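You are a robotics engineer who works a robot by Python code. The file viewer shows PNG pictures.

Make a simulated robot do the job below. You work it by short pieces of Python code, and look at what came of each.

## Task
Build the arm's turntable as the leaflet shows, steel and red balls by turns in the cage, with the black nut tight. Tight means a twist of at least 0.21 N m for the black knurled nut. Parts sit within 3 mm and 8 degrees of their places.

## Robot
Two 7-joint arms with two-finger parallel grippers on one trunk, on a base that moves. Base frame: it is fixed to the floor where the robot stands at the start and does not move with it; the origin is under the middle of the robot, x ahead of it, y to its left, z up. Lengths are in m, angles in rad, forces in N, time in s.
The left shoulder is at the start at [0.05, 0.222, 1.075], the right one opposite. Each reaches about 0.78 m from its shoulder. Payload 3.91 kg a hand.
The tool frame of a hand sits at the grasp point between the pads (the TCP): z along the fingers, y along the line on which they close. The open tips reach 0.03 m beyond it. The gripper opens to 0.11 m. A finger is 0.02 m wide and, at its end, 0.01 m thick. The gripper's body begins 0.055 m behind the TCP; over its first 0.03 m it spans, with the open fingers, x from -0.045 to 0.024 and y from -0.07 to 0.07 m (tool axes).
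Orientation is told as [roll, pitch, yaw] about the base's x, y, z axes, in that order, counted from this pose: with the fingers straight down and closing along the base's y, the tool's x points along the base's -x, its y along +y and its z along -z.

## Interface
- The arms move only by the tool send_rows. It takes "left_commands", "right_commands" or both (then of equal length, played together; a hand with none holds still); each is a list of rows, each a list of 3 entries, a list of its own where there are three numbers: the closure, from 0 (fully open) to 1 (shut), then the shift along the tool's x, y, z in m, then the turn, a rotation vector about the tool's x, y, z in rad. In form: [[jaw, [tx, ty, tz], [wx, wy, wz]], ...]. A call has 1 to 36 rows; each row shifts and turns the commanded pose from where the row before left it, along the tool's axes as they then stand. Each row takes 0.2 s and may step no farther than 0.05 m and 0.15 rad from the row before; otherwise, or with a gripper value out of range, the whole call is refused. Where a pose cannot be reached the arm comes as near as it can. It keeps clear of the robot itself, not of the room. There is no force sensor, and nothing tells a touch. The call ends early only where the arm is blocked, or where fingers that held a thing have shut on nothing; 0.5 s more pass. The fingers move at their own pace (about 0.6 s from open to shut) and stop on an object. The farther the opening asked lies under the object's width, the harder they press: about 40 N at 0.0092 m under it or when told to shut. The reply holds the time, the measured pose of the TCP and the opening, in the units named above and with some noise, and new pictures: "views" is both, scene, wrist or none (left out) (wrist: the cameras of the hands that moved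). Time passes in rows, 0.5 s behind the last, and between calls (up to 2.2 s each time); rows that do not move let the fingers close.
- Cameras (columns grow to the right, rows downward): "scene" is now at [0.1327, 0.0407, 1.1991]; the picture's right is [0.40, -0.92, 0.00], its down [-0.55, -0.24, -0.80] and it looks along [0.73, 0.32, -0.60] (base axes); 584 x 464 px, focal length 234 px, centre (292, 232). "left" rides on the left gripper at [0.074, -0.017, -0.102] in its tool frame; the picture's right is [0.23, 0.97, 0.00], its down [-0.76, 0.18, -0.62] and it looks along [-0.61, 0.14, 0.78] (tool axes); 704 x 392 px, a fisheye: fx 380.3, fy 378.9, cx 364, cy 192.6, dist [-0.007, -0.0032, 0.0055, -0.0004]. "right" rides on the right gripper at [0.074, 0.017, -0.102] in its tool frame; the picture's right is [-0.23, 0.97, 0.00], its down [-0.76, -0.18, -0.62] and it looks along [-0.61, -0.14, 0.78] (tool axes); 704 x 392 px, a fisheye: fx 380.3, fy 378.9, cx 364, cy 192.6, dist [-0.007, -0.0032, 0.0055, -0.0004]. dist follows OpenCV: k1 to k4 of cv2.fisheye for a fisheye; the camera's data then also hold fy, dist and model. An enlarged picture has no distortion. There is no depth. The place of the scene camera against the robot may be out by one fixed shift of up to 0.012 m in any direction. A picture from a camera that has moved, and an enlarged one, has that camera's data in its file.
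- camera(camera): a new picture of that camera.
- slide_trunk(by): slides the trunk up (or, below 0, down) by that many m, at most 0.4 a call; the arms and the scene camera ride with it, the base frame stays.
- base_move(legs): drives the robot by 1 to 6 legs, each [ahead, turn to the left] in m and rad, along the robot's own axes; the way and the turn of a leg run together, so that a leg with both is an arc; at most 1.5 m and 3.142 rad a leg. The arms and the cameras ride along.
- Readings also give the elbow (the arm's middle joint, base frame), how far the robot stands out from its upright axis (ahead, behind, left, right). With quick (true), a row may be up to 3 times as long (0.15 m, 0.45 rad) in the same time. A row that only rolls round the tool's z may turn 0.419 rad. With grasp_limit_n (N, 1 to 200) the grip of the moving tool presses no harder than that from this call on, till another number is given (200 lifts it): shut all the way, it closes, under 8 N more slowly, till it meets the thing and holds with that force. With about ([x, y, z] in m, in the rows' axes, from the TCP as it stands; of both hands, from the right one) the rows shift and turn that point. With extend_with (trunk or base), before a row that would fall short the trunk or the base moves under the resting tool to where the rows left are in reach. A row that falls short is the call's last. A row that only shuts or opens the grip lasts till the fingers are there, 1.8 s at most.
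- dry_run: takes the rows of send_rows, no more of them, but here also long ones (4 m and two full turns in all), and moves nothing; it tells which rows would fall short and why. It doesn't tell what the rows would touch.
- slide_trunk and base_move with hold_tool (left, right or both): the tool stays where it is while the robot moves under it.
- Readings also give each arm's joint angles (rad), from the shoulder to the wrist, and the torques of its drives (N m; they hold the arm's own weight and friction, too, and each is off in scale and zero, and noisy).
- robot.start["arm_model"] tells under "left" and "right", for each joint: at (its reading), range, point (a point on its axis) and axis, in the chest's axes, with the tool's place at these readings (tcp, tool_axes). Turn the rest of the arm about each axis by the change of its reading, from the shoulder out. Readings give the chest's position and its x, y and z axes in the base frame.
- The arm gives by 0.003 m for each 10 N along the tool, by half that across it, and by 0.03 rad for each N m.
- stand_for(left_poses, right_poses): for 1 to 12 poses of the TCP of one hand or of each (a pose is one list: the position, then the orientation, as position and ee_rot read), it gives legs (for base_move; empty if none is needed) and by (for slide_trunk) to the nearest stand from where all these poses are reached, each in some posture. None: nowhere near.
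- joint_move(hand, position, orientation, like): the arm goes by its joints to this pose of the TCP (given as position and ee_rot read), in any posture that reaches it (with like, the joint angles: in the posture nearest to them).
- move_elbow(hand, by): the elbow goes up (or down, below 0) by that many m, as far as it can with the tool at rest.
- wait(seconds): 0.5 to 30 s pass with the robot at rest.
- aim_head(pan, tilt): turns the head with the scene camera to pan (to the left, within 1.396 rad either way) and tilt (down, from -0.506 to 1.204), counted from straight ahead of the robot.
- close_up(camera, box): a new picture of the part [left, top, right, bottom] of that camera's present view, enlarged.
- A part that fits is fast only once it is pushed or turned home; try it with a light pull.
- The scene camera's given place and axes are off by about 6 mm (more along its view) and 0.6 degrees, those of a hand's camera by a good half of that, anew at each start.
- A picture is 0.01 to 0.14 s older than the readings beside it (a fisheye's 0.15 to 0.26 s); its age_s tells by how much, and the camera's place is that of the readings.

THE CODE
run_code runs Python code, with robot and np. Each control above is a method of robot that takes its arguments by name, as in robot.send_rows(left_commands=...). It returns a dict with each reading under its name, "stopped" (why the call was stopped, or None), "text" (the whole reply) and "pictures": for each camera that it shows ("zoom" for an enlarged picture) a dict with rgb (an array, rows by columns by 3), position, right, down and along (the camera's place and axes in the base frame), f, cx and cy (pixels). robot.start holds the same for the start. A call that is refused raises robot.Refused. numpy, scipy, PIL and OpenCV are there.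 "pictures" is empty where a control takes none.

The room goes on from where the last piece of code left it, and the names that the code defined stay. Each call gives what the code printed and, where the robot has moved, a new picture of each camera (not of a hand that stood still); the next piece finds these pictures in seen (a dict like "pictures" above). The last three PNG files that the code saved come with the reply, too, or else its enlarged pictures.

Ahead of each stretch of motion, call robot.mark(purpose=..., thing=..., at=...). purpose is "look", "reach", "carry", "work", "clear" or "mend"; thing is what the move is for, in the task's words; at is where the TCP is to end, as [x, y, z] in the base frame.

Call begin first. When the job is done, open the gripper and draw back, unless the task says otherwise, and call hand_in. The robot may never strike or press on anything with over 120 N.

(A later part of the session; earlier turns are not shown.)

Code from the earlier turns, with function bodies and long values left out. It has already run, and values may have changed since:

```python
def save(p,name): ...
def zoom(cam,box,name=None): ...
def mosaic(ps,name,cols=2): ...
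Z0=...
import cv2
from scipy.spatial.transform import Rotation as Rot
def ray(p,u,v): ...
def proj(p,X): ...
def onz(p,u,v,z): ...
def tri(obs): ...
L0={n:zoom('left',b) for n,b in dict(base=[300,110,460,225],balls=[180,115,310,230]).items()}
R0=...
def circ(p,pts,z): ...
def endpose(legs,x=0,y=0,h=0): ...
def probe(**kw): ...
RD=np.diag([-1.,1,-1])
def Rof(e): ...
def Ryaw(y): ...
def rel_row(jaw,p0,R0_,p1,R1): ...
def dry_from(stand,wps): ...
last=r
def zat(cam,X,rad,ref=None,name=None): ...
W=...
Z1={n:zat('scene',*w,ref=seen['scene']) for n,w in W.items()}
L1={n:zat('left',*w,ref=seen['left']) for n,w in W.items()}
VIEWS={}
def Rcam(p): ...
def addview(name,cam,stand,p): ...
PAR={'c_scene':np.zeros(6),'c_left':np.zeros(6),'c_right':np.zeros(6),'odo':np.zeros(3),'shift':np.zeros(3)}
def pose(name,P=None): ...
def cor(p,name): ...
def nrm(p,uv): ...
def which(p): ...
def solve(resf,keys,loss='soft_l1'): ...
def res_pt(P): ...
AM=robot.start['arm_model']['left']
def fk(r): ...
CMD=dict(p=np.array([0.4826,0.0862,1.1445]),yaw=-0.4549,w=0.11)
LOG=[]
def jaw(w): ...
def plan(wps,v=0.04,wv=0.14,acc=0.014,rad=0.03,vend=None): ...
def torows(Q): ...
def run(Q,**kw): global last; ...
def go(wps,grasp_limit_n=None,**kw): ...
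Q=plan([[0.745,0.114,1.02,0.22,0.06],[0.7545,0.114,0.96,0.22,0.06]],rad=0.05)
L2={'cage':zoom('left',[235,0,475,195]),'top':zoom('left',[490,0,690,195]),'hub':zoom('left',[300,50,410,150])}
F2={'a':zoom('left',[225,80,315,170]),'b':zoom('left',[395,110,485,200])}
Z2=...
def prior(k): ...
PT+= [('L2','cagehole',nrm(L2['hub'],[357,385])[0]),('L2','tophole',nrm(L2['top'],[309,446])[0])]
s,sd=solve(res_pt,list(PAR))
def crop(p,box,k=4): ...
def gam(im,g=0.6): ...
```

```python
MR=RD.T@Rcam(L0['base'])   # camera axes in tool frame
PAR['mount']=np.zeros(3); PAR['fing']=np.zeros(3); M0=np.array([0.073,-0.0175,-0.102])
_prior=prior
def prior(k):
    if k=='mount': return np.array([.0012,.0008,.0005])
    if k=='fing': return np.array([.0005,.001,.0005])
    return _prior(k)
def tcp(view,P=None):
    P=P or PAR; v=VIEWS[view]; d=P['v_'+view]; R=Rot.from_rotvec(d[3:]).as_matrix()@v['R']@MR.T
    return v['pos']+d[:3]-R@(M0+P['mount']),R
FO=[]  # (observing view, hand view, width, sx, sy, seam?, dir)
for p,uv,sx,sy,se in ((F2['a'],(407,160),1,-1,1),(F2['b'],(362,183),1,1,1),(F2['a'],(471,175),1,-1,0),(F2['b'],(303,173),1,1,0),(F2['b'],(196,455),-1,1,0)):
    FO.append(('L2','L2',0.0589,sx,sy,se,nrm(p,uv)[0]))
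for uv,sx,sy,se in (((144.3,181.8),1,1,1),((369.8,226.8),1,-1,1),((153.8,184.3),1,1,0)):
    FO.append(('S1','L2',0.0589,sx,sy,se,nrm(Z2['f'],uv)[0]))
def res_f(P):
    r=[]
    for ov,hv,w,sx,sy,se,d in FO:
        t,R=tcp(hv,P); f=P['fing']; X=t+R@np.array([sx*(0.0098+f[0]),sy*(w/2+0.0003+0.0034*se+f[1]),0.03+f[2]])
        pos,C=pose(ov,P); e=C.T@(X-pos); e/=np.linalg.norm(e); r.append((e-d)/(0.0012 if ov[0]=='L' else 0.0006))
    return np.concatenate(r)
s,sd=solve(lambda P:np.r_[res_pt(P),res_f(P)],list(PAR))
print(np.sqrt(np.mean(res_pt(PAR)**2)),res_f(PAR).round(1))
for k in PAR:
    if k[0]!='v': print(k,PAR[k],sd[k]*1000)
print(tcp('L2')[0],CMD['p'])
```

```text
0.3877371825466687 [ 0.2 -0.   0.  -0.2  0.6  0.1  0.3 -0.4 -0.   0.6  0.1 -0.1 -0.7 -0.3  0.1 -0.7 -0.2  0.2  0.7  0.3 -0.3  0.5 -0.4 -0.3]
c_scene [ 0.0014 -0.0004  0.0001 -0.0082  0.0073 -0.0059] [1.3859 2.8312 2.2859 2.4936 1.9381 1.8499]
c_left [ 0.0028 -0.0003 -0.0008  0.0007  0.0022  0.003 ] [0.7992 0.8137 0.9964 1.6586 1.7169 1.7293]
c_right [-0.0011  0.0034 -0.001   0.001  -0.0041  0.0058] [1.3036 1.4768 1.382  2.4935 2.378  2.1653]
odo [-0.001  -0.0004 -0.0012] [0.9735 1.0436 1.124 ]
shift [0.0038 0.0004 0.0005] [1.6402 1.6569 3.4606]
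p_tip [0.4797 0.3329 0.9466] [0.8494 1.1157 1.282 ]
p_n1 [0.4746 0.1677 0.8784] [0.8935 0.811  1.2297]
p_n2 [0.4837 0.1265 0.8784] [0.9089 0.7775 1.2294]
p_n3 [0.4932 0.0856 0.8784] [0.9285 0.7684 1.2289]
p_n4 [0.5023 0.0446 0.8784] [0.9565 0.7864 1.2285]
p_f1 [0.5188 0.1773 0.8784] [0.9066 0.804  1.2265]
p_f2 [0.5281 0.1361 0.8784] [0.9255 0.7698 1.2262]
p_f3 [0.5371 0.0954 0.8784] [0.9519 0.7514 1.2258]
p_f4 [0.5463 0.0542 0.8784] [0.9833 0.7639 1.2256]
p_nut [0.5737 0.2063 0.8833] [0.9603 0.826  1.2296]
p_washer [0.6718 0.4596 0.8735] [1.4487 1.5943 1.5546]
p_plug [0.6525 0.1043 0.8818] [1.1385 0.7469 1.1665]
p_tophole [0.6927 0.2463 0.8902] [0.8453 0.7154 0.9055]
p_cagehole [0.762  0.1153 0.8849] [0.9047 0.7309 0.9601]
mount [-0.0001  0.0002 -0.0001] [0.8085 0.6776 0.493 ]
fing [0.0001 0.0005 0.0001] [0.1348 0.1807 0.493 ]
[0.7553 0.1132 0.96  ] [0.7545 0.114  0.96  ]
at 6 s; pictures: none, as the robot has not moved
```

```python
def cpts(c,r,n=90,a0=0,a1=2*np.pi):
    a=np.linspace(a0,a1,n,endpoint=False); return np.array(c)+r*np.c_[np.cos(a),np.sin(a),0*a]
def overlay(p,circles,g=0.7,pts=()):
    im=np.ascontiguousarray(gam(p['rgb'],g))
    cols=[(255,0,0),(0,255,255),(255,0,255),(0,255,0),(255,255,255),(0,0,255)]
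    for i,(c,r) in enumerate(circles):
        for u,v in proj(p,cpts(c,r,60)):
            if abs(u)<5000 and abs(v)<5000: cv2.circle(im,(int(round(u)),int(round(v))),1,cols[i%6],-1)
    for X in pts:
        u,v=proj(p,X)[0]; cv2.drawMarker(im,(int(round(u)),int(round(v))),(0,255,0),cv2.MARKER_CROSS,12,1)
    return im
def rz(p,uv,c):
    """radius and height of an edge point on the near side, for a list of radii"""
    o,d=ray(p,*uv); return o,d
def zedge(p,uv,c,r,far=False):
    o,d=ray(p,*uv); a=d[:2]@d[:2]; b=2*d[:2]@(o[:2]-c[:2]); cc=((o[:2]-c[:2])**2).sum()-r*r
    t=(-b+(1 if far else -1)*np.sqrt(b*b-4*a*cc))/(2*a); return round(float(o[2]+t*d[2]),4)
cg=PAR['p_cagehole']; tp=PAR['p_tophole']; nt=PAR['p_nut']; ws=PAR['p_washer']; tip=PAR['p_tip']
p=cor(L2['hub'],'L2'); print('hub',circ(p,[(118,370),(357,147),(596,370),(357,594)],cg[2]),'hole',circ(p,[(232,380),(357,265),(483,380),(357,500)],cg[2]))
p=cor(Z1['cage'],'S1'); print('cage hub top/bottom',zedge(p,(278,255),cg,0.020),zedge(p,(275,288),cg,0.020))
print('plate',circ(p,[(3,215),(200,115),(546,290),(350,402)],cg[2]-0.009)); print('plate top/bottom',zedge(p,(270,397),cg,0.064),zedge(p,(268,417),cg,0.064))
p=cor(Z1['top'],'S1'); print('tophub',circ(p,[(204,198),(384,207),(295,244),(295,160)],tp[2]),'hole',circ(p,[(252,198),(337,202),(295,178),(295,222)],tp[2]))
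print('top hub top/bottom',zedge(p,(293,244),tp,0.0215),zedge(p,(290,293),tp,0.0215),'plate',circ(p,[(19,240),(565,275),(290,115),(300,407)],tp[2]-0.014),zedge(p,(290,407),tp,0.069),zedge(p,(289,432),tp,0.069))
p=cor(Z1['nut'],'S1'); print('nut',circ(p,[(173,178),(412,188),(290,107),(292,254)],nt[2]-0.0005),'hole',circ(p,[(261,172),(325,175),(293,154),(293,194)],nt[2]),zedge(p,(292,254),nt,0.0162),zedge(p,(289,325),nt,0.0162))
p=cor(Z1['washer'],'S1'); print('washer',circ(p,[(190,225),(372,214),(281,178),(281,263)],ws[2]-0.0003),zedge(p,(281,263),ws,0.0168),zedge(p,(282,283),ws,0.0168))
p=cor(L1['washer'],'L1'); print('washer hole',circ(p,[(207,420),(270,390),(240,428),(235,387)],ws[2]-0.0005))
p=cor(L0['base'],'L0');p2=cor(Z0['base'],'S0');p3=cor(R0['base'],'R0')
for z in (0.884,0.886,0.888): print(z,circ(p,[(150,390),(355,222),(551,380),(340,548)],z),circ(p2,[(99,270),(483,228),(260,358),(340,139)],z),circ(p3,[(149,425),(480,260),(405,184),(215,504)],z))
p=cor(Z1['base'],'S1'); print('post foot',zedge(p,(271,269),tip,0.0098),'shoulder',zedge(p,(261,165),tip,0.0098),'stud foot',zedge(p,(260,144),tip,0.0038),'base top/bot',zedge(p,(280,408),tip,0.069),zedge(p,(285,453),tip,0.069))
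print('post w',np.linalg.norm(onz(p,226,152,0.927)-onz(p,296,146,0.927)),'stud w',np.linalg.norm(onz(p,242,110,0.938)-onz(p,269,107,0.938)))
p=cor(L1['balls'],'L1'); print('ball d',np.linalg.norm(onz(p,254,392,0.8784)-onz(p,310,392,0.8784)))
print('tray corner',tri([(cor(L1['balls'],'L1'),(1418*1.0932-1408),(1118*1.0932-704)),(cor(Z1['balls'],'S1'),521,193)]))
```

```text
hub (array([0.762 , 0.1154]), np.float64(0.01976307000146628), np.float64(6.768535387836789e-06)) hole (array([0.7621, 0.1155]), np.float64(0.010415833500577835), np.float64(1.8793048219142835e-05))
cage hub top/bottom 0.885 0.8759
plate (array([0.7605, 0.1147]), np.float64(0.06279282954837843), np.float64(8.94162555538787e-05))
plate top/bottom 0.8747 0.8692
tophub (array([0.6923, 0.2466]), np.float64(0.021142922680404803), np.float64(0.0009469667533580649)) hole (array([0.693 , 0.2467]), np.float64(0.010512611332813932), np.float64(7.65788999583321e-05))
top hub top/bottom 0.8909 0.8769 plate (array([0.6932, 0.2466]), np.float64(0.06799900890719027), np.float64(0.0003755804082138341)) 0.8768 0.8698
nut (array([0.5729, 0.206 ]), np.float64(0.01607720849735656), np.float64(0.00011239595218589228)) hole (array([0.5734, 0.2062]), np.float64(0.004346505949944172), np.float64(1.1624218756670145e-05)) 0.8823 0.8699
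washer (array([0.6718, 0.4596]), np.float64(0.01699117901621472), np.float64(3.125825389841798e-05)) 0.8731 0.869
washer hole (array([0.6719, 0.4595]), np.float64(0.00418048840015543), np.float64(2.6667476668773135e-05))
0.884 (array([0.4819, 0.3335]), np.float64(0.05562532965651166), np.float64(0.00010145684127804346)) (array([0.4824, 0.3347]), np.float64(0.05526013682637724), np.float64(0.00022385230655617942)) (array([0.4808, 0.3345]), np.float64(0.055401212836421666), np.float64(0.00012511974105504757))
0.886 (array([0.4805, 0.3331]), np.float64(0.055318762339114015), np.float64(0.00010089768321363862)) (array([0.4802, 0.3329]), np.float64(0.054910232875681246), np.float64(0.00022243488685841335)) (array([0.4801, 0.3329]), np.float64(0.05513107275632729), np.float64(0.000124509648691738))
0.888 (array([0.4791, 0.3326]), np.float64(0.05501219502170884), np.float64(0.00010033852514924266)) (array([0.478, 0.331]), np.float64(0.05456032892497821), np.float64(0.00022101746716072)) (array([0.4793, 0.3312]), np.float64(0.054860932676232536), np.float64(0.0001238995563283897))
post foot 0.8871 shoulder 0.9246 stud foot 0.9276 base top/bot 0.8866 0.8699
post w 0.019523310466659963 stud w 0.007490528525856973
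ball d 0.017322505845647394
tray corner (array([0.5698, 0.0412, 0.8723]), [np.float64(1.1074182456386867e-05), np.float64(1.1074182456398945e-05)])
at 6 s; pictures: none, as the robot has not moved
```

```python
def grip(w,f=None,extra=0):
    return run([[*CMD['p'],CMD['yaw'],w]]*(1+extra),**({'grasp_limit_n':f} if f else {}))
def with_grip(Q,w): 
    q=Q[-1].copy(); q[4]=w; return np.vstack([Q,q])
robot.mark(purpose='reach',thing='cage',at=[0.7613,0.116,0.9075])
Q=plan([[0.7613,0.116,0.93,0.22,0.056],[0.7613,0.116,0.9075,0.22,0.056]],v=0.02,acc=0.008)
r=run(with_grip(Q,0.0),grasp_limit_n=20)
L3={'hub':zoom('left',[285,80,435,220])}; addview('L3','left',1,L3['hub']); t,R=tcp('L3'); print(t,t-CMD['p'])
mosaic([L3['hub'],zoom('scene',[360,190,425,245])],'a.png')
```

```text
t 8.9 n 7 stopped None cmd [0.7613 0.116  0.9075] 0.22 err mm [0.3 0.1 0. ] fk [-0.2  0.7  0.3] rot [-0.001, 0.0, 0.219] w 0.0397 
   q [-1.063, 2.426, 0.572, 1.051, -0.894, 1.258, -2.436] tau [13.33, 3.35, 5.03, -4.94, 0.05, 0.03, 0.01] chest [0.0934, -0.0207, 1.0759]
[0.7605 0.1154 0.9069] [-0.0008 -0.0006 -0.0006]
at 9 s; pictures: scene, left, a.png
```

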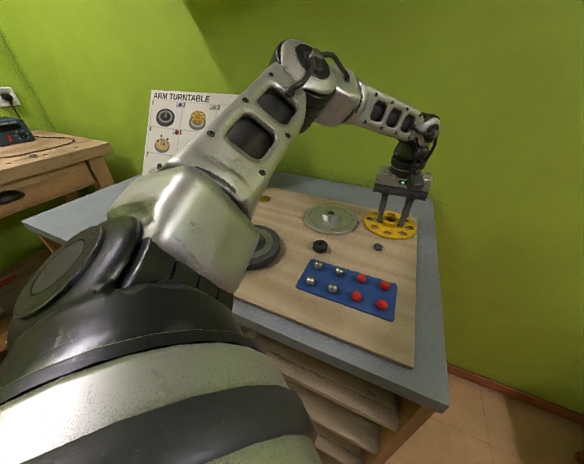

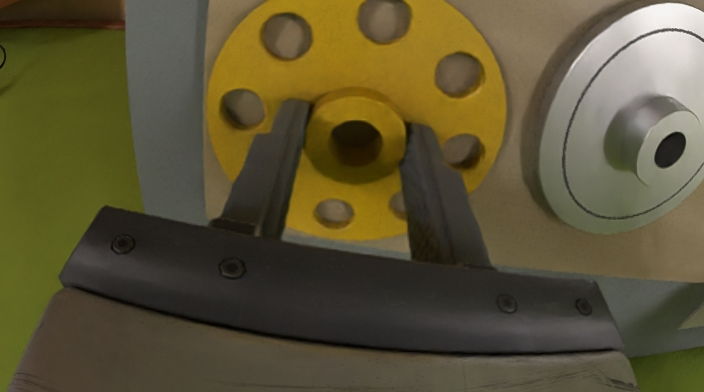

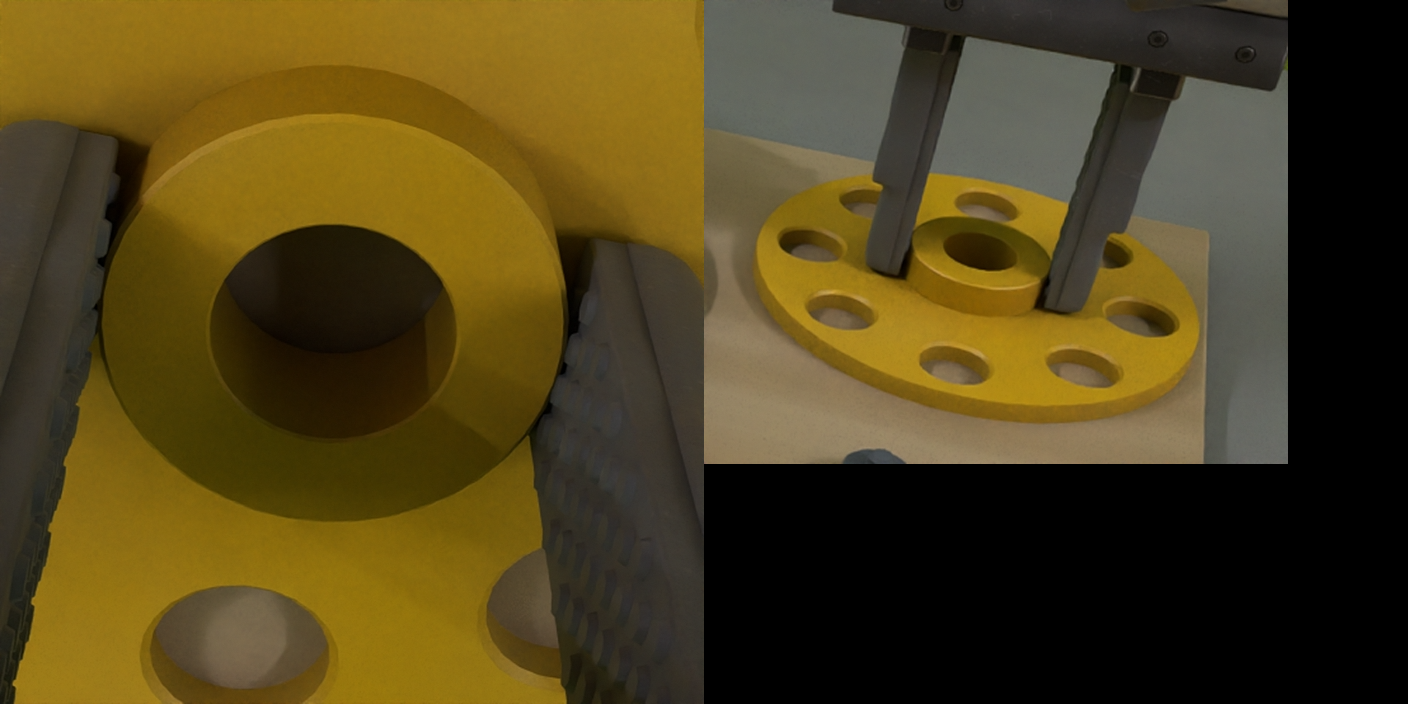

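```python
L3['top']=zoom('left',[630,105,704,190])
def darkblob(p,uv,thr=None):
    g=cv2.cvtColor(p['rgb'],cv2.COLOR_RGB2GRAY); g=cv2.GaussianBlur(g,(0,0),1)
    m=(g<thr).astype(np.uint8); n,lab=cv2.connectedComponents(m); m=(lab==lab[int(uv[1]),int(uv[0])]).astype(np.uint8)
    c=max(cv2.findContours(m,cv2.RETR_EXTERNAL,cv2.CHAIN_APPROX_NONE)[0],key=len)[:,0]; return c
for D,n in ((L2,'L2'),(L3,'L3')):
    p=cor(D['top'],n); c=darkblob(p,proj(p,tp)[0],90); print(n,circ(p,c[::4],tp[2]))
p=cor(L3['hub'],'L3'); c=circ(p,[(210,328),(332,225),(456,332),(332,438)],cg[2]); print(c)
t,R=tcp('L3'); print('in tool',R.T@(np.r_[c[0],cg[2]]-t))
POST=np.array([0.480,0.3329])
off=np.r_[c[0]]-t[:2]; print(off)
```

```text
L2 (array([0.693 , 0.2459]), np.float64(0.01022408524815887), np.float64(0.00015321932237127042))
L3 (array([0.6913, 0.2464]), np.float64(0.010369661681054895), np.float64(0.0001404033303963226))
(array([0.7604, 0.1153]), np.float64(0.010412903639288576), np.float64(1.6923143142989023e-05))
in tool [ 0.0001 -0.0001  0.022 ]
[-0.0001 -0.0001]
at 9 s; pictures: 090_zoom.png
```

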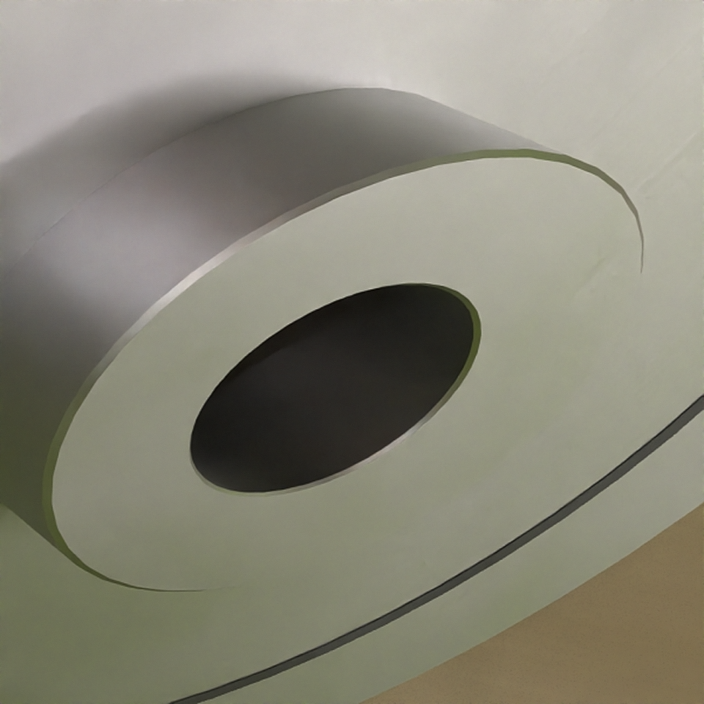

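```python
MR=Rot.from_matrix([RD.T@Rcam(L0['base']),Ryaw(-0.4549).T@Rcam(L1['base']),Ryaw(0.22).T@Rcam(L2['hub']),Ryaw(0.22).T@Rcam(L3['hub'])]).mean().as_matrix()
def cmdview(name,p=None,yaw=None,stand=1):
    p=CMD['p'] if p is None else np.array(p); yaw=CMD['yaw'] if yaw is None else yaw
    VIEWS[name]=dict(cam='left',stand=stand,pos=p+Ryaw(yaw)@M0,R=Ryaw(yaw)@MR); PAR['v_'+name]=np.zeros(6)
cmdview('L0',[0.3026,0.2675,1.1443],0.0,0);cmdview('L1',[0.4826,0.0862,1.1445],-0.4549);cmdview('L2',[0.7545,0.114,0.96],0.22);cmdview('L3')
def prior(k):
    if k=='mount': return np.array([.0002,.0002,.0002])
    if k=='fing': return np.array([.0005,.001,.0005])
    if k=='v_R0': return np.array([.0007,.0007,.0007,.001,.001,.001])
    if k.startswith('v_L'): return np.array([.0004,.0004,.0004,.001,.001,.001])
    return _prior(k)
p=cor(L3['top'],'L3'); c=circ(p,darkblob(p,proj(p,tp)[0],90)[::4],tp[2]); PT.append(('L3','tophole',nrm(p,proj(p,np.r_[c[0],tp[2]]))[0]))
p=cor(L2['top'],'L2'); c=circ(p,darkblob(p,proj(p,tp)[0],90)[::4],tp[2]); PT=[o for o in PT if o[:2]!=('L2','tophole')]; PT.append(('L2','tophole',nrm(p,proj(p,np.r_[c[0],tp[2]]))[0]))
for uv,sx,sy,se in (((80,128),1,-1,1),((628,243),1,1,1)): FO.append(('L3','L3',0.0397,sx,sy,se,nrm(L3['hub'],uv)[0]))
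def refit(show=True):
    s,sd=solve(lambda P:np.r_[res_pt(P),res_f(P)],list(PAR))
    print(np.sqrt(np.mean(res_pt(PAR)**2)),np.sqrt(np.mean(res_f(PAR)**2)))
    for k in PAR:
        if show and (k[0]!='v' or k[2]=='L'): print(k,PAR[k],(sd[k]*1000).round(1))
refit()
POST=PAR['p_tip'][:2].copy()
robot.mark(purpose='carry',thing='cage',at=[*POST,0.924])
Q=plan([[0.7613,0.116,0.975,0.22,0],[*POST,1.02,0.22,0],[*POST,0.971,0.22,0]],rad=0.03,vend=0.006)
print(Q[-7:]); print(robot.dry_run(left_commands=torows(Q))['text'])
```

```text
0.37414670608436057 0.4772709905836353
c_scene [ 0.0023 -0.0004  0.001  -0.0073  0.0066 -0.0064] [1.5 2.8 2.4 2.5 1.8 1.9]
c_left [ 0.003  -0.0002 -0.0004  0.0004  0.0034  0.0029] [0.4 0.5 0.9 1.7 1.8 1.7]
c_right [-0.0011  0.0022 -0.0006  0.0007 -0.0031  0.0057] [1.3 1.4 1.4 2.5 2.3 2.3]
odo [-0.0003  0.0001 -0.0008] [1.  1.1 1.1]
shift [0.0028 0.0008 0.0001] [1.6 1.6 3.5]
v_L0 [-0.      0.0001 -0.     -0.      0.0001  0.0002] [0.4 0.4 0.4 1.  0.9 0.9]
v_L1 [ 0.     -0.     -0.0002 -0.0003  0.0001  0.0005] [0.4 0.4 0.4 0.9 0.9 0.9]
p_tip [0.4793 0.3331 0.9467] [0.8 1.  1.2]
p_n1 [0.4744 0.1682 0.8788] [0.7 0.6 1.2]
p_n2 [0.4835 0.1271 0.8788] [0.7 0.5 1.2]
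p_n3 [0.493  0.0864 0.8788] [0.7 0.5 1.2]
p_n4 [0.5021 0.0455 0.8788] [0.7 0.5 1.2]
p_f1 [0.5184 0.1779 0.8788] [0.7 0.6 1.2]
p_f2 [0.5277 0.1368 0.8788] [0.7 0.5 1.2]
p_f3 [0.5367 0.0962 0.8788] [0.7 0.5 1.2]
p_f4 [0.5459 0.0552 0.8788] [0.7 0.5 1.2]
p_nut [0.5731 0.2068 0.8837] [0.8 0.6 1.2]
p_washer [0.6712 0.4599 0.8739] [1.4 1.6 1.5]
p_plug [0.6518 0.1052 0.8822] [0.9 0.5 1.1]
p_tophole [0.6922 0.247  0.8905] [0.6 0.6 0.8]
p_cagehole [0.7609 0.1162 0.8855] [0.5 0.5 0.8]
v_L2 [-0.0001  0.0001  0.0003  0.0006  0.0002 -0.0003] [0.3 0.4 0.4 1.  1.  1. ]
mount [-0.  0. -0.] [0.2 0.2 0.2]
fing [0.0001 0.0004 0.0001] [0.1 0.2 0.5]
v_L3 [ 0.0001 -0.0001 -0.0001 -0.0001 -0.0001 -0.0001] [0.3 0.4 0.4 1.  1.  1. ]
[[0.5384 0.2876 1.0106 0.22   0.    ]
 [0.5123 0.3077 1.0147 0.22   0.    ]
 [0.4908 0.3242 1.0154 0.22   0.    ]
 [0.4802 0.3324 1.0001 0.22   0.    ]
 [0.4793 0.3331 0.9846 0.22   0.    ]
 [0.4793 0.3331 0.9749 0.22   0.    ]
 [0.4793 0.3331 0.971  0.22   0.    ]]
every row is in reach
at 9 s; pictures: scene
```

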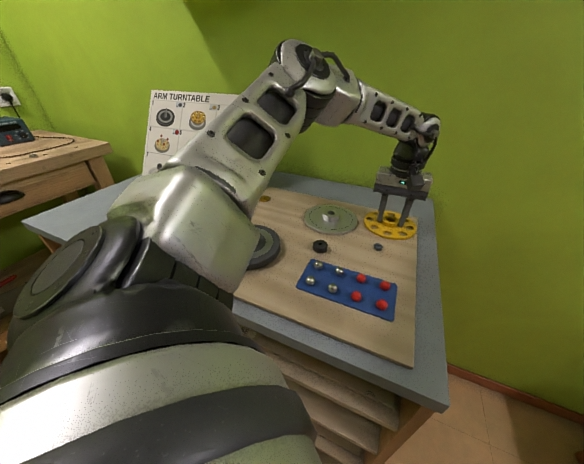

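```python
r=run(Q)
L4={'hub':zoom('left',[285,80,435,220])}; cmdview('L4')
p=cor(L4['hub'],'L4'); t,R=tcp('L4')
mosaic([overlay(p,[(t+R@[0,0,0.022],0.0104),(PAR['p_tip'],0.003)]),zat('scene',[*POST,0.92],0.08,ref=seen['scene'])],'a.png')
```

```text
t 10.8 n 16 stopped stopped in row 7 (left hand): the held thing left the tool; the commanded pose is now the measured one cmd [0.4793 0.3331 0.971 ] 0.22 err mm [ 164.8 -129.4   20.8] fk [ 165.  -127.8   21.7] rot [0.002, -0.001, 0.216] w 0.0195 
   q [-0.332, 2.011, 0.325, 1.658, -1.161, 1.501, -2.253] tau [7.1, 8.47, 7.6, -3.66, -0.01, 0.12, -0.02] chest [0.093, -0.0204, 1.0761]
at 11 s; pictures: scene, left, a.png
```

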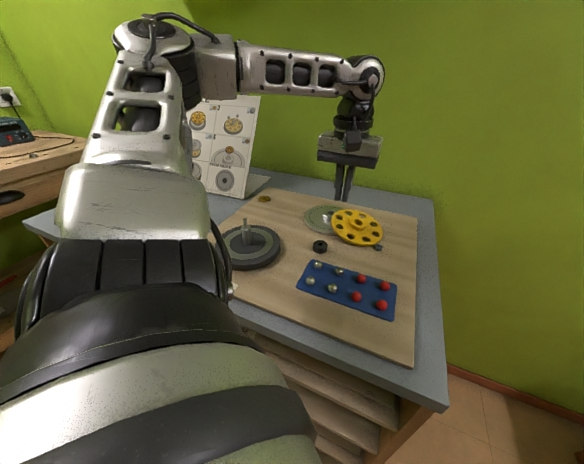

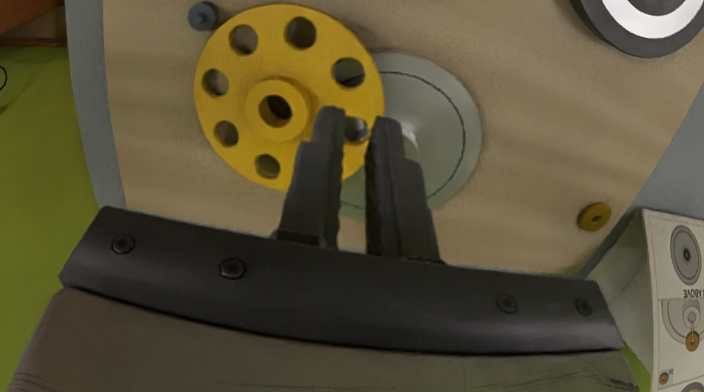

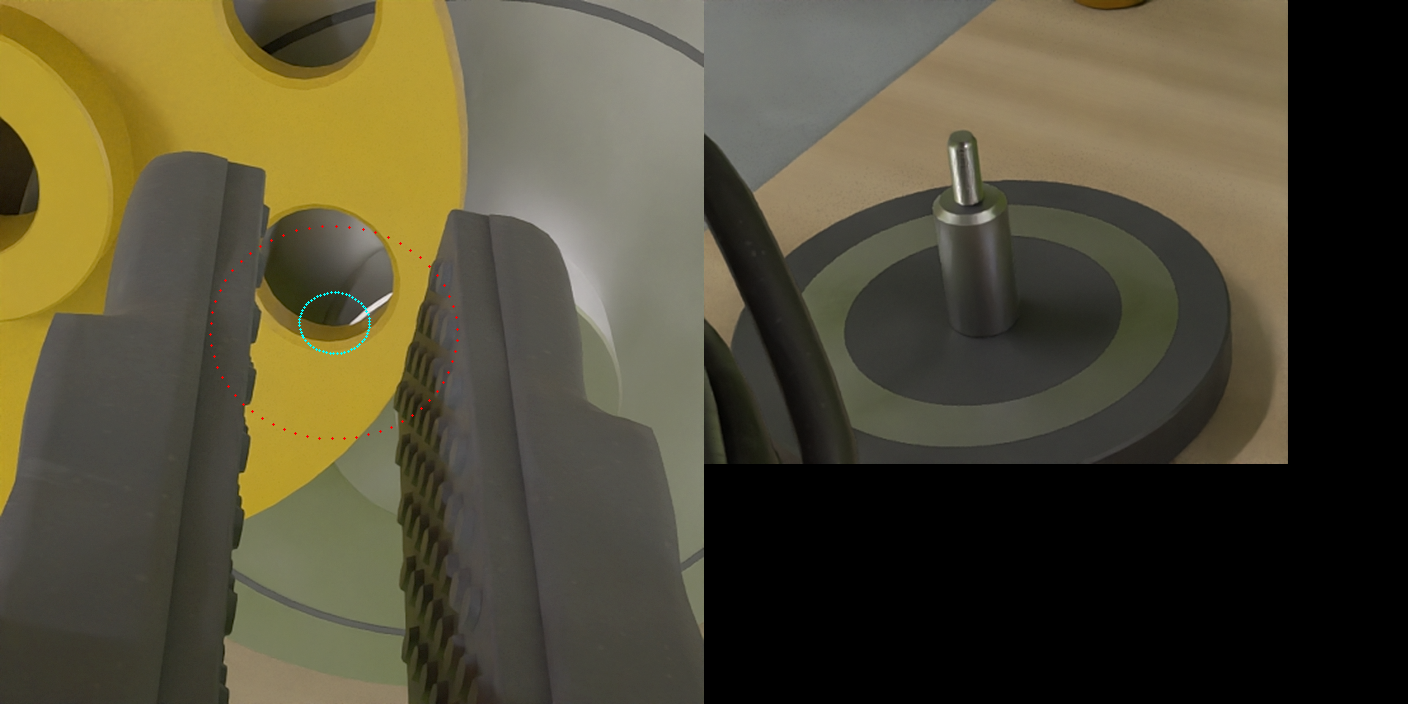

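```python
print(r['text']); print(Q[:9])
del VIEWS['L4']; del PAR['v_L4']
L4={'cage':zoom('left',[180,0,400,200]),'top':zoom('left',[320,40,500,230]),'washer':zoom('left',[560,185,630,250]),'base':zoom('left',[560,0,704,70]),'hub':zoom('left',[230,60,325,155])}
Z4={'cage':zoom('scene',[322,200,392,256]),'top':zoom('scene',[296,195,366,250]),'all':zoom('scene',[280,190,430,330])}
print(L4['cage']['position']-Rcam(L4['cage'])@MR.T@M0, Rot.from_matrix(Rcam(L4['cage'])@MR.T@RD).as_euler('xyz'), Z4['cage']['position'],Z4['cage']['along'])
mosaic([L4['cage'],L4['top'],L4['washer'],L4['base']],'a.png'); mosaic(list(Z4.values()),'b.png')
```

```text
t: 10.8
left_position: [0.6441, 0.2037, 0.9918]
left_ee_rot: [0.002, -0.001, 0.216]
left_grip_width: 0.0195
left_joint angles: [-0.332, 2.011, 0.325, 1.658, -1.161, 1.501, -2.253]
left_joint torques: [7.1, 8.47, 7.6, -3.66, -0.01, 0.12, -0.02]
left_elbow: [0.4086, 0.3685, 1.1952]
right_position: [0.4476, -0.2114, 1.1895]
right_ee_rot: [0.001, -0.002, -0.456]
right_grip_width: 0.1099
right_joint angles: [2.178, 0.15, -1.398, 1.178, 2.07, -2.007, 1.196]
right_joint torques: [13.82, 1.96, 4.6, -3.09, -0.09, -0.01, -0.06]
right_elbow: [0.2472, -0.3744, 1.2494]
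left joints allow a turn about the tool's z of: [0.698, -5.585]
trunk travel left (down, up): [-0.318, 0.164]
robot x, y, heading: [0.0937, -0.0223, -0.453]
stands out: [0.45, 0.293, 0.554, 0.314]
chest position: [0.093, -0.0204, 1.0761]
chest axes: [[0.8982, -0.4395, -0.0002], [0.4395, 0.8982, 0.0], [0.0002, -0.0001, 1.0]]
head pan, tilt: [1.098, 0.618]
stopped in row 7 (left hand): the held thing left the tool; the commanded pose is now the measured one
[[0.7613 0.116  0.9158 0.22   0.    ]
 [0.7613 0.116  0.9377 0.22   0.    ]
 [0.7538 0.1218 0.9704 0.22   0.    ]
 [0.7241 0.1446 0.9809 0.22   0.    ]
 [0.693  0.1686 0.9859 0.22   0.    ]
 [0.6619 0.1925 0.9909 0.22   0.    ]
 [0.6308 0.2164 0.9958 0.22   0.    ]
 [0.5997 0.2404 1.0008 0.22   0.    ]
 [0.5687 0.2643 1.0057 0.22   0.    ]]
[0.6451 0.2039 0.9924] [ 0.0016 -0.0009  0.2177] [0.2113 0.0224 1.2027] [ 0.652   0.4892 -0.5793]
at 11 s; pictures: a.png, b.png
```

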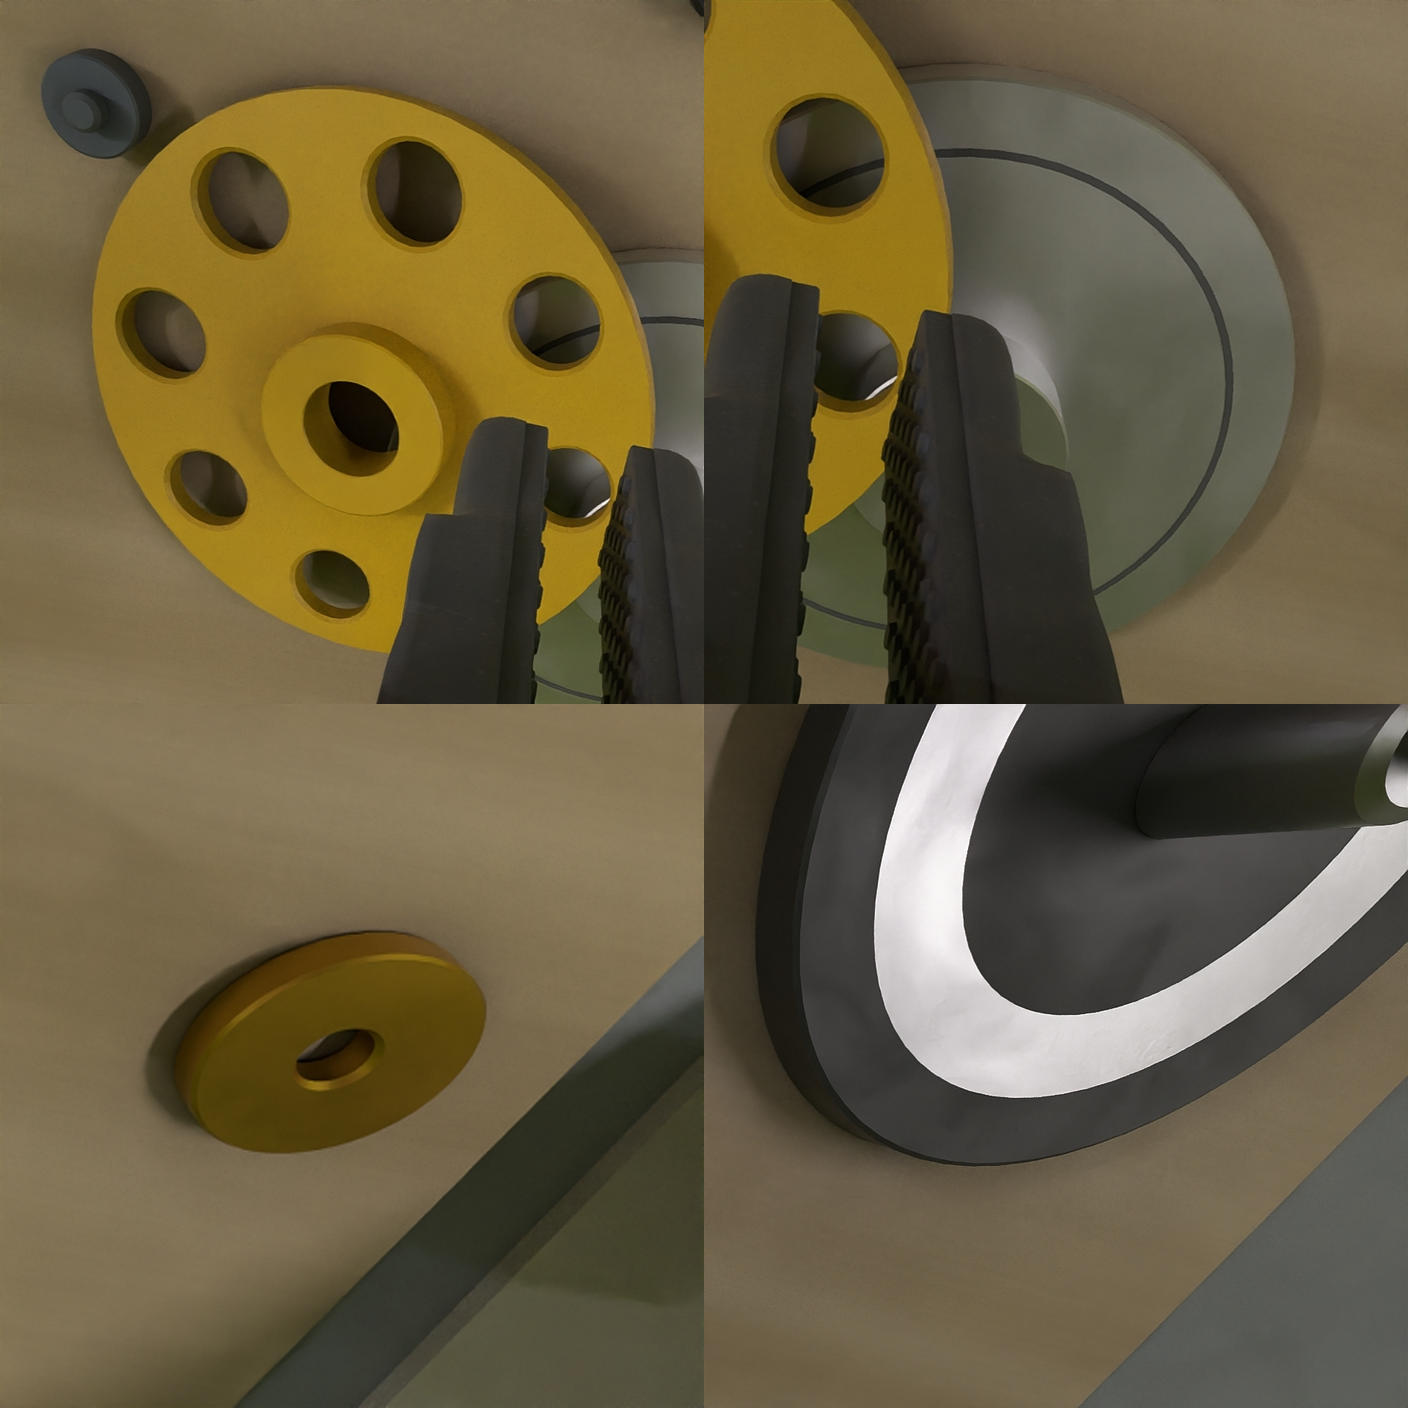

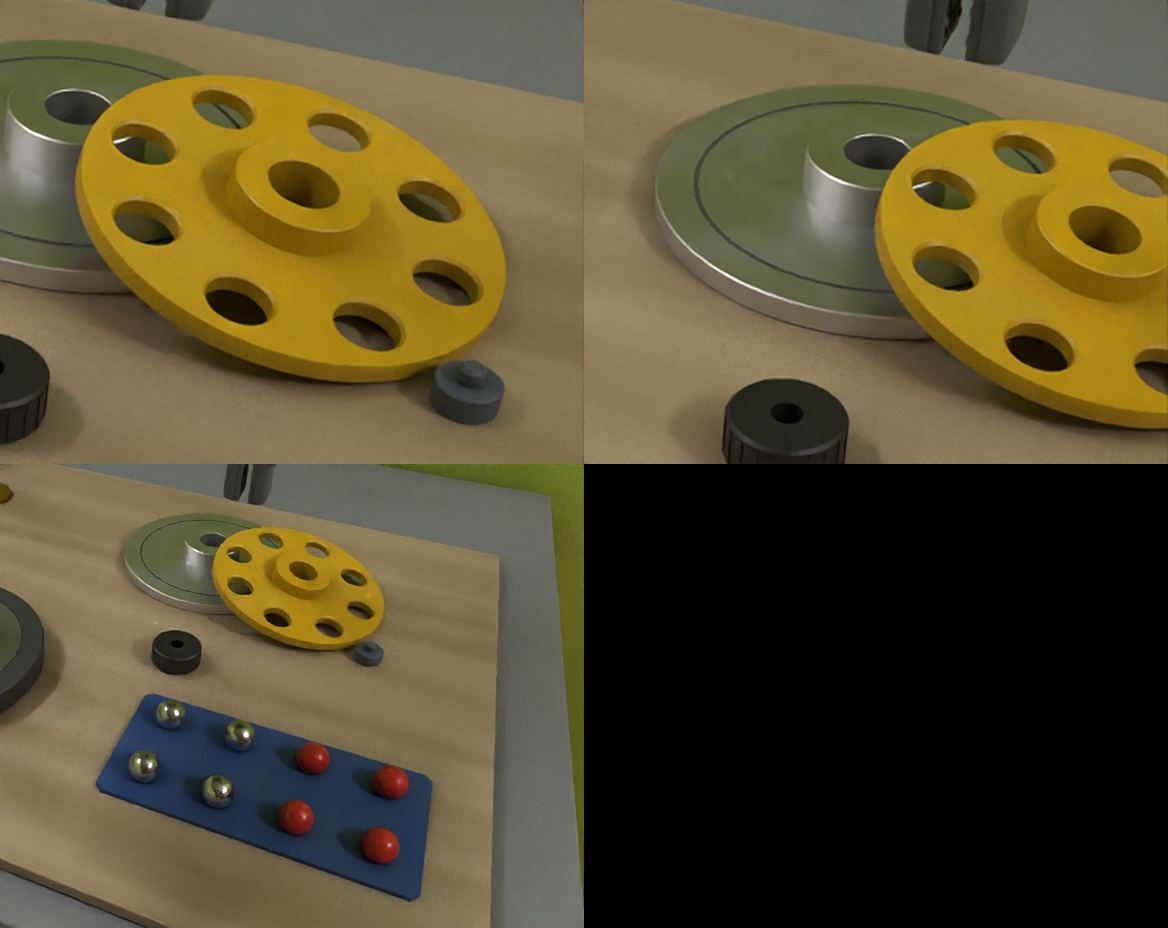

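```python
def camtcp(p): 
    R=Rcam(p)@MR.T; return p['position']-R@M0,R
# commanded pose with full rotation
CMD=dict(p=np.array([0.6443,0.2043,0.9922]),R=Rof([0.0016,-0.001,0.217]),w=0.0195)
def cmdview(name,p=None,R=None):
    p=CMD['p'] if p is None else np.array(p); R=CMD['R'] if R is None else R
    VIEWS[name]=dict(cam='left',stand=1,pos=p+R@M0,R=R@MR); PAR['v_'+name]=np.zeros(6)
cmdview('L4'); addview('S4','scene',1,Z4['cage'])
_p2=prior
def prior(k):
    if k=='v_L4': return np.array([.0007,.0007,.0007,.0015,.0015,.0015])
    if k.startswith('v_S'): return np.array([.0005,.0005,.0007,.0005,.0005,.0005])
    return _p2(k)
print('plug',onz(cor(L4['cage'],'L4'),79,112,PAR['p_plug'][2]),onz(cor(Z4['cage'],'S4'),474,369,PAR['p_plug'][2]),PAR['p_plug'])
print('washer',onz(cor(L4['washer'],'L4'),338,357,PAR['p_washer'][2]),PAR['p_washer'])
print('top',onz(cor(Z4['top'],'S4'),293,152,PAR['p_tophole'][2]),PAR['p_tophole'],'nut',onz(cor(Z4['top'],'S4'),203,413,PAR['p_nut'][2]),PAR['p_nut'])
print('top ring',circ(cor(L4['top'],'L4'),[(250,152),(525,380),(400,592),(160,625),(430,205),(120,181)],0.877))
print('base ring',circ(cor(L4['base'],'L4'),[(171,215),(310,393),(220,20),(600,275),(200,330)],0.8865))
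prs=[((240,200),(368,325)),((416,193),(240,301)),((554,322),(146,221)),((161,333),(447,281)),((206,487),(430,201)),((330,584),(338,130)),((351,429),(303,184))]
H=[]
for a,b in prs:
    X,e=tri([(cor(L4['cage'],'L4'),*a),(cor(Z4['cage'],'S4'),*b)]); H.append(X); print(X,e[0]*1000)
H=np.array(H); n=np.linalg.svd(H[:6]-H[:6].mean(0))[2][2]; n*=np.sign(n[2]); print(n,np.degrees(np.arccos(n[2])),(H[6]-H[:6].mean(0))@n,(H[1]+H[5])/2,(H[2]+H[3])/2)
```

```text
plug [0.6518 0.1052 0.8822] [0.6518 0.1053 0.8822] [0.6518 0.1052 0.8822]
washer [0.6708 0.459  0.8739] [0.6712 0.4599 0.8739]
top [0.6928 0.2478 0.8905] [0.6922 0.247  0.8905] nut [0.5732 0.207  0.8837] [0.5731 0.2068 0.8837]
top ring (array([0.6917, 0.2463]), np.float64(0.0555852065756726), np.float64(0.0002535603821882676))
base ring (array([0.4763, 0.3325]), np.float64(0.05684145675858973), np.float64(0.00012692207270386974))
[0.6548 0.1356 0.8809] 0.023303678620142338
[0.6375 0.1663 0.8853] 0.24680509003783088
[0.6463 0.2    0.8929] 0.22082511933531576
[0.6894 0.1263 0.8797] 0.10318856725226852
[0.7202 0.1437 0.8834] 0.04358476993043143
[0.7286 0.1775 0.8912] 0.12678595598597026
[0.6834 0.1702 0.898 ] 0.11933238827128549
[-0.0302 -0.1928  0.9808] 11.252665212581201 0.00980920347307801 [0.6831 0.1719 0.8882] [0.6678 0.1632 0.8863]
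at 11 s; pictures: none, as the robot has not moved
```

```python
# waypoints now: [x,y,z,yaw,width,(tilt x,tilt y)]
def Rq(q): return Rot.from_rotvec([q[5],q[6],0]).as_matrix()@Ryaw(q[3])
def qof(p,R,w,near=0.2):
    n=-R[:,2]; ax=np.cross([0,0,1],n); s=np.linalg.norm(ax); rv=ax/s*np.arcsin(s) if s>1e-12 else np.zeros(3)
    Y=Rot.from_rotvec(-rv).as_matrix()@R@RD; y=np.arctan2(Y[1,0],Y[0,0]); y+=2*np.pi*np.round((near-y)/2/np.pi)
    return np.array([*p,y,w,rv[0],rv[1]])
CMD['yaw']=0.217
def cur(): return qof(CMD['p'],CMD['R'],CMD['w'],CMD['yaw'])
def plan(wps,v=0.04,wv=0.14,acc=0.014,rad=0.03,vend=None,start=None):
    P=np.array([cur() if start is None else start]+[list(w)+[0]*(7-len(w)) for w in wps],float)
    def dist(a,b): return max(np.linalg.norm(a[:3]-b[:3]),np.linalg.norm((a-b)[[3,5,6]])*v/wv,1e-6)
    pts=[P[0]]
    for i in range(1,len(P)-1):
        a,b,c=P[i-1],P[i],P[i+1]; ra=min(rad/dist(a,b),0.5 if i>1 else 0.7); rc=min(rad/dist(b,c),0.5 if i<len(P)-2 else 0.7)
        A=b+(a-b)*ra; C=b+(c-b)*rc
        for t in np.linspace(0,1,12): pts.append((1-t)**2*A+2*t*(1-t)*b+t*t*C)
    pts.append(P[-1]); pts=np.array(pts)
    s=np.r_[0,np.cumsum([dist(a,b) for a,b in zip(pts[:-1],pts[1:])])]; Ltot=s[-1]
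    ss=np.linspace(0,Ltot,600); sm=(ss[1:]+ss[:-1])/2
    vel=np.minimum(v,np.minimum(np.sqrt(2*acc*sm),np.sqrt(2*(vend or acc)*(Ltot-sm))))
    t=np.r_[0,np.cumsum(np.diff(ss)/vel)]; n=max(1,int(np.ceil(t[-1])))
    sk=np.interp(np.arange(1,n+1)*t[-1]/n,t,ss)
    return np.stack([np.interp(sk,s,pts[:,j]) for j in range(7)],1)
def torows(Q):
    p,R=CMD['p'],CMD['R']; rows=[]
    for q in Q:
        R1=Rq(q); d=R.T@(q[:3]-p); w=Rot.from_matrix(R.T@R1).as_rotvec(); d[np.abs(d)<1e-8]=0; w[np.abs(w)<1e-8]=0
        rows.append([round(jaw(q[4]),5),d.tolist(),w.tolist()]); p,R=q[:3],R1
    return rows
HIST=[]
def run(Q,**kw):
    global last
    Q=np.array(Q,float); assert len(Q)<=36,len(Q)
    r=robot.send_rows(left_commands=torows(Q),**kw); last=r
    ct,cR=camtcp(robot.camera(camera='left')['pictures']['left'])
    if r['stopped']:
        print('STOPPED',r['stopped']); R=Rof(r['left_ee_rot']); p=(np.array(r['left_position'])+ct)/2
        k=np.argmin([np.linalg.norm(q[:3]-p)+0.1*Rot.from_matrix(Rq(q).T@R).magnitude() for q in Q])
        CMD.update(p=p,R=R,w=Q[k,4],yaw=qof(p,R,0,Q[k,3])[3]); HIST.clear()
    else: CMD.update(p=Q[-1,:3].copy(),R=Rq(Q[-1]),yaw=Q[-1,3],w=Q[-1,4])
    e=np.r_[r['left_position']-CMD['p'],ct-CMD['p'],fk(r)-CMD['p'],Rot.from_matrix(Rof(r['left_ee_rot'])@CMD['R'].T).as_rotvec(),Rot.from_matrix(cR@CMD['R'].T).as_rotvec()]*1000
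    HIST.append(e); LOG.append((dict(CMD),{k:v for k,v in r.items() if k!='pictures'})); e=e.round(1)
    print('t',r['t'],'n',len(Q),'cmd',CMD['p'],round(CMD['yaw'],3),'w',r['left_grip_width'],'| err read',e[:3],'cam',e[3:6],'fk',e[6:9],'rot',e[9:12],e[12:],'\n   q',r['left_joint angles'],'tau',r['left_joint torques'],'chest z',r['chest position'][2])
    return r
def grip(w,f=None,extra=0):
    q=cur(); q[4]=w; return run([q]*(1+extra),**({'grasp_limit_n':f} if f else {}))
hub=H[6]; tv=np.cross([0,0,1],n); tv=tv/np.linalg.norm(tv)*np.arccos(n[2])
g=hub+0.0214*n
robot.mark(purpose='mend',thing='cage',at=g.tolist())
Q=plan([[*(g+0.05*n),0.22,0.058,*tv[:2]],[*(g+0.014*n),0.22,0.058,*tv[:2]]],v=0.03,acc=0.01); Q[:,4]=0.058
r=run(Q)
L5={'hub':zoom('left',[275,60,445,215])}; cmdview('L5'); Z5=zoom('scene',[322,190,392,256])
def tcirc(c,r,n,k=60):
    a=np.cross(n,[1,0,0]);a/=np.linalg.norm(a);b=np.cross(n,a); t=np.linspace(0,2*np.pi,k); return c+r*(np.outer(np.cos(t),a)+np.outer(np.sin(t),b))
im=overlay(cor(L5['hub'],'L5'),[])
for X in (tcirc(hub,0.0104,n),tcirc(hub,0.0198,n)):
    for u,v in proj(cor(L5['hub'],'L5'),X): cv2.circle(im,(int(round(u)),int(round(v))),1,(255,0,0),-1)
mosaic([im,Z5],'a.png')
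```

```text
t 13.3 n 7 cmd [0.6823 0.1634 0.9328] 0.22 w 0.0583 | err read [1.  0.7 0.9] cam [ 0.2 -0.  -0.4] fk [-0.5  1.3  0.5] rot [-2.3  1.2 -3.6] [-2.4  0.6 -1.3] 
   q [-0.7, 2.274, 0.393, 1.564, -1.178, 1.302, -2.15] tau [9.98, 5.78, 6.64, -3.65, -0.05, 0.05, 0.03] chest z 1.0761
at 13 s; pictures: scene, left, a.png
```

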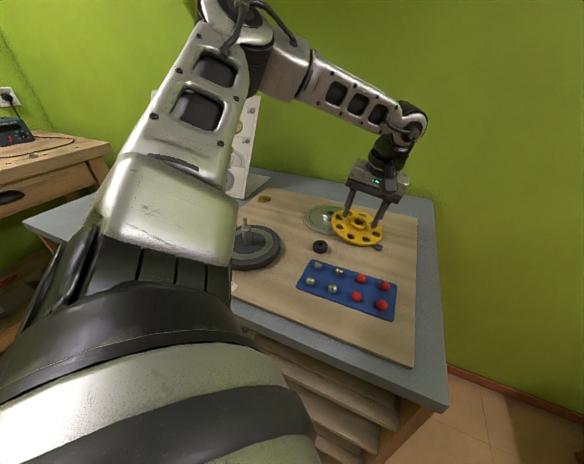

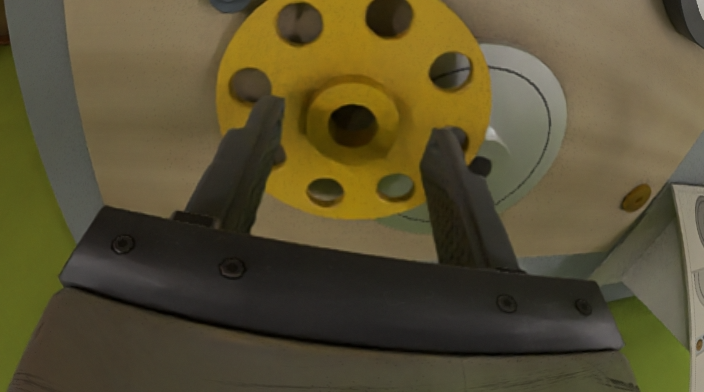

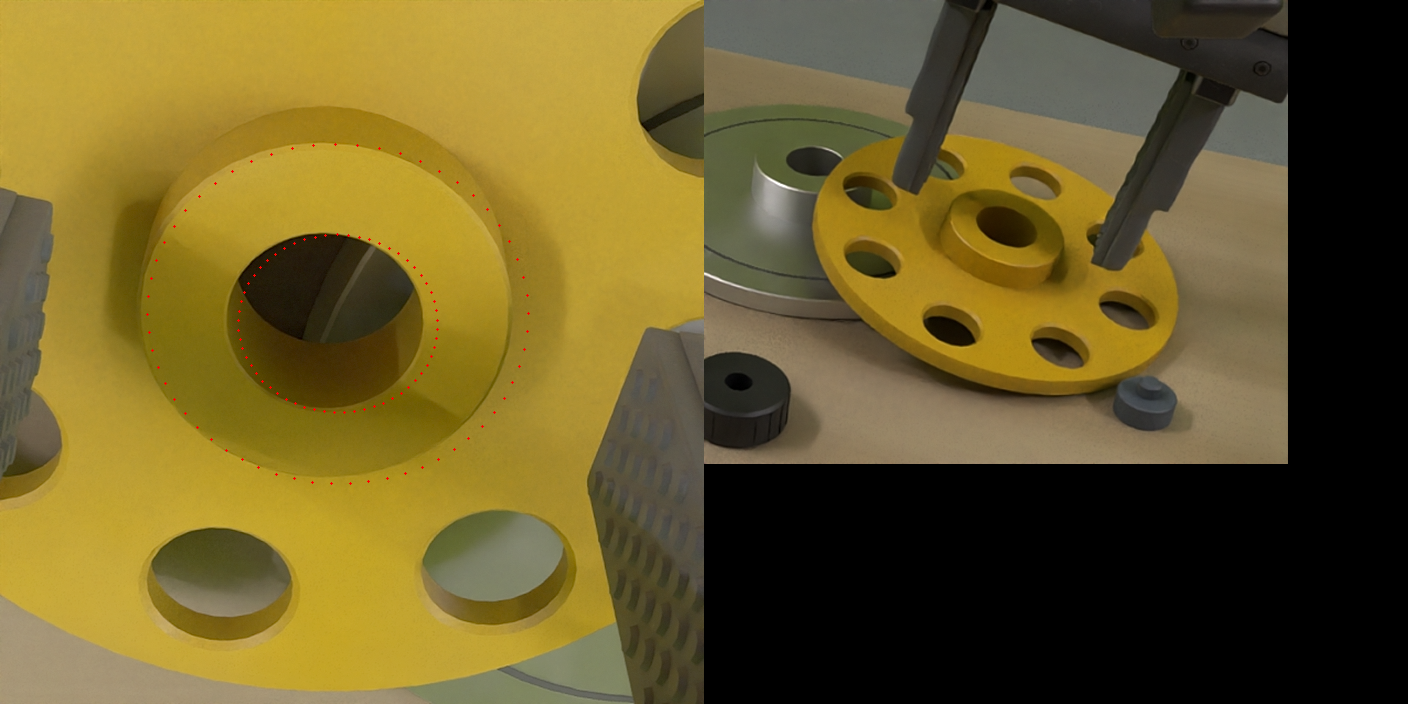

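```python
g2=CMD['p']+CMD['R']@np.array([0,-0.0014,0.0145])
Q=plan([[*g2,0.22,0.058,*tv[:2]]],v=0.02,acc=0.008)
r=run(with_grip(Q,0),grasp_limit_n=200)
L6={'hub':zoom('left',[275,70,445,230])}; cmdview('L6'); Z6=zoom('scene',[327,195,387,245])
mosaic([gam(L6['hub']['rgb']),gam(Z6['rgb'])],'a.png')
```

```text
t 15.1 n 4 cmd [0.6831 0.1648 0.9183] 0.22 w 0.0387 | err read [ 0.5 -0.3  0.2] cam [0.7 0.  0.4] fk [-0.1  1.4  0.6] rot [-1.3  1.4 -3.5] [-2.3  2.3 -1.1] 
   q [-0.731, 2.272, 0.387, 1.564, -1.189, 1.269, -2.145] tau [10.75, 5.44, 6.56, -4.48, -0.13, 0.12, 0.0] chest z 1.0761
at 15 s; pictures: scene, left, a.png
```

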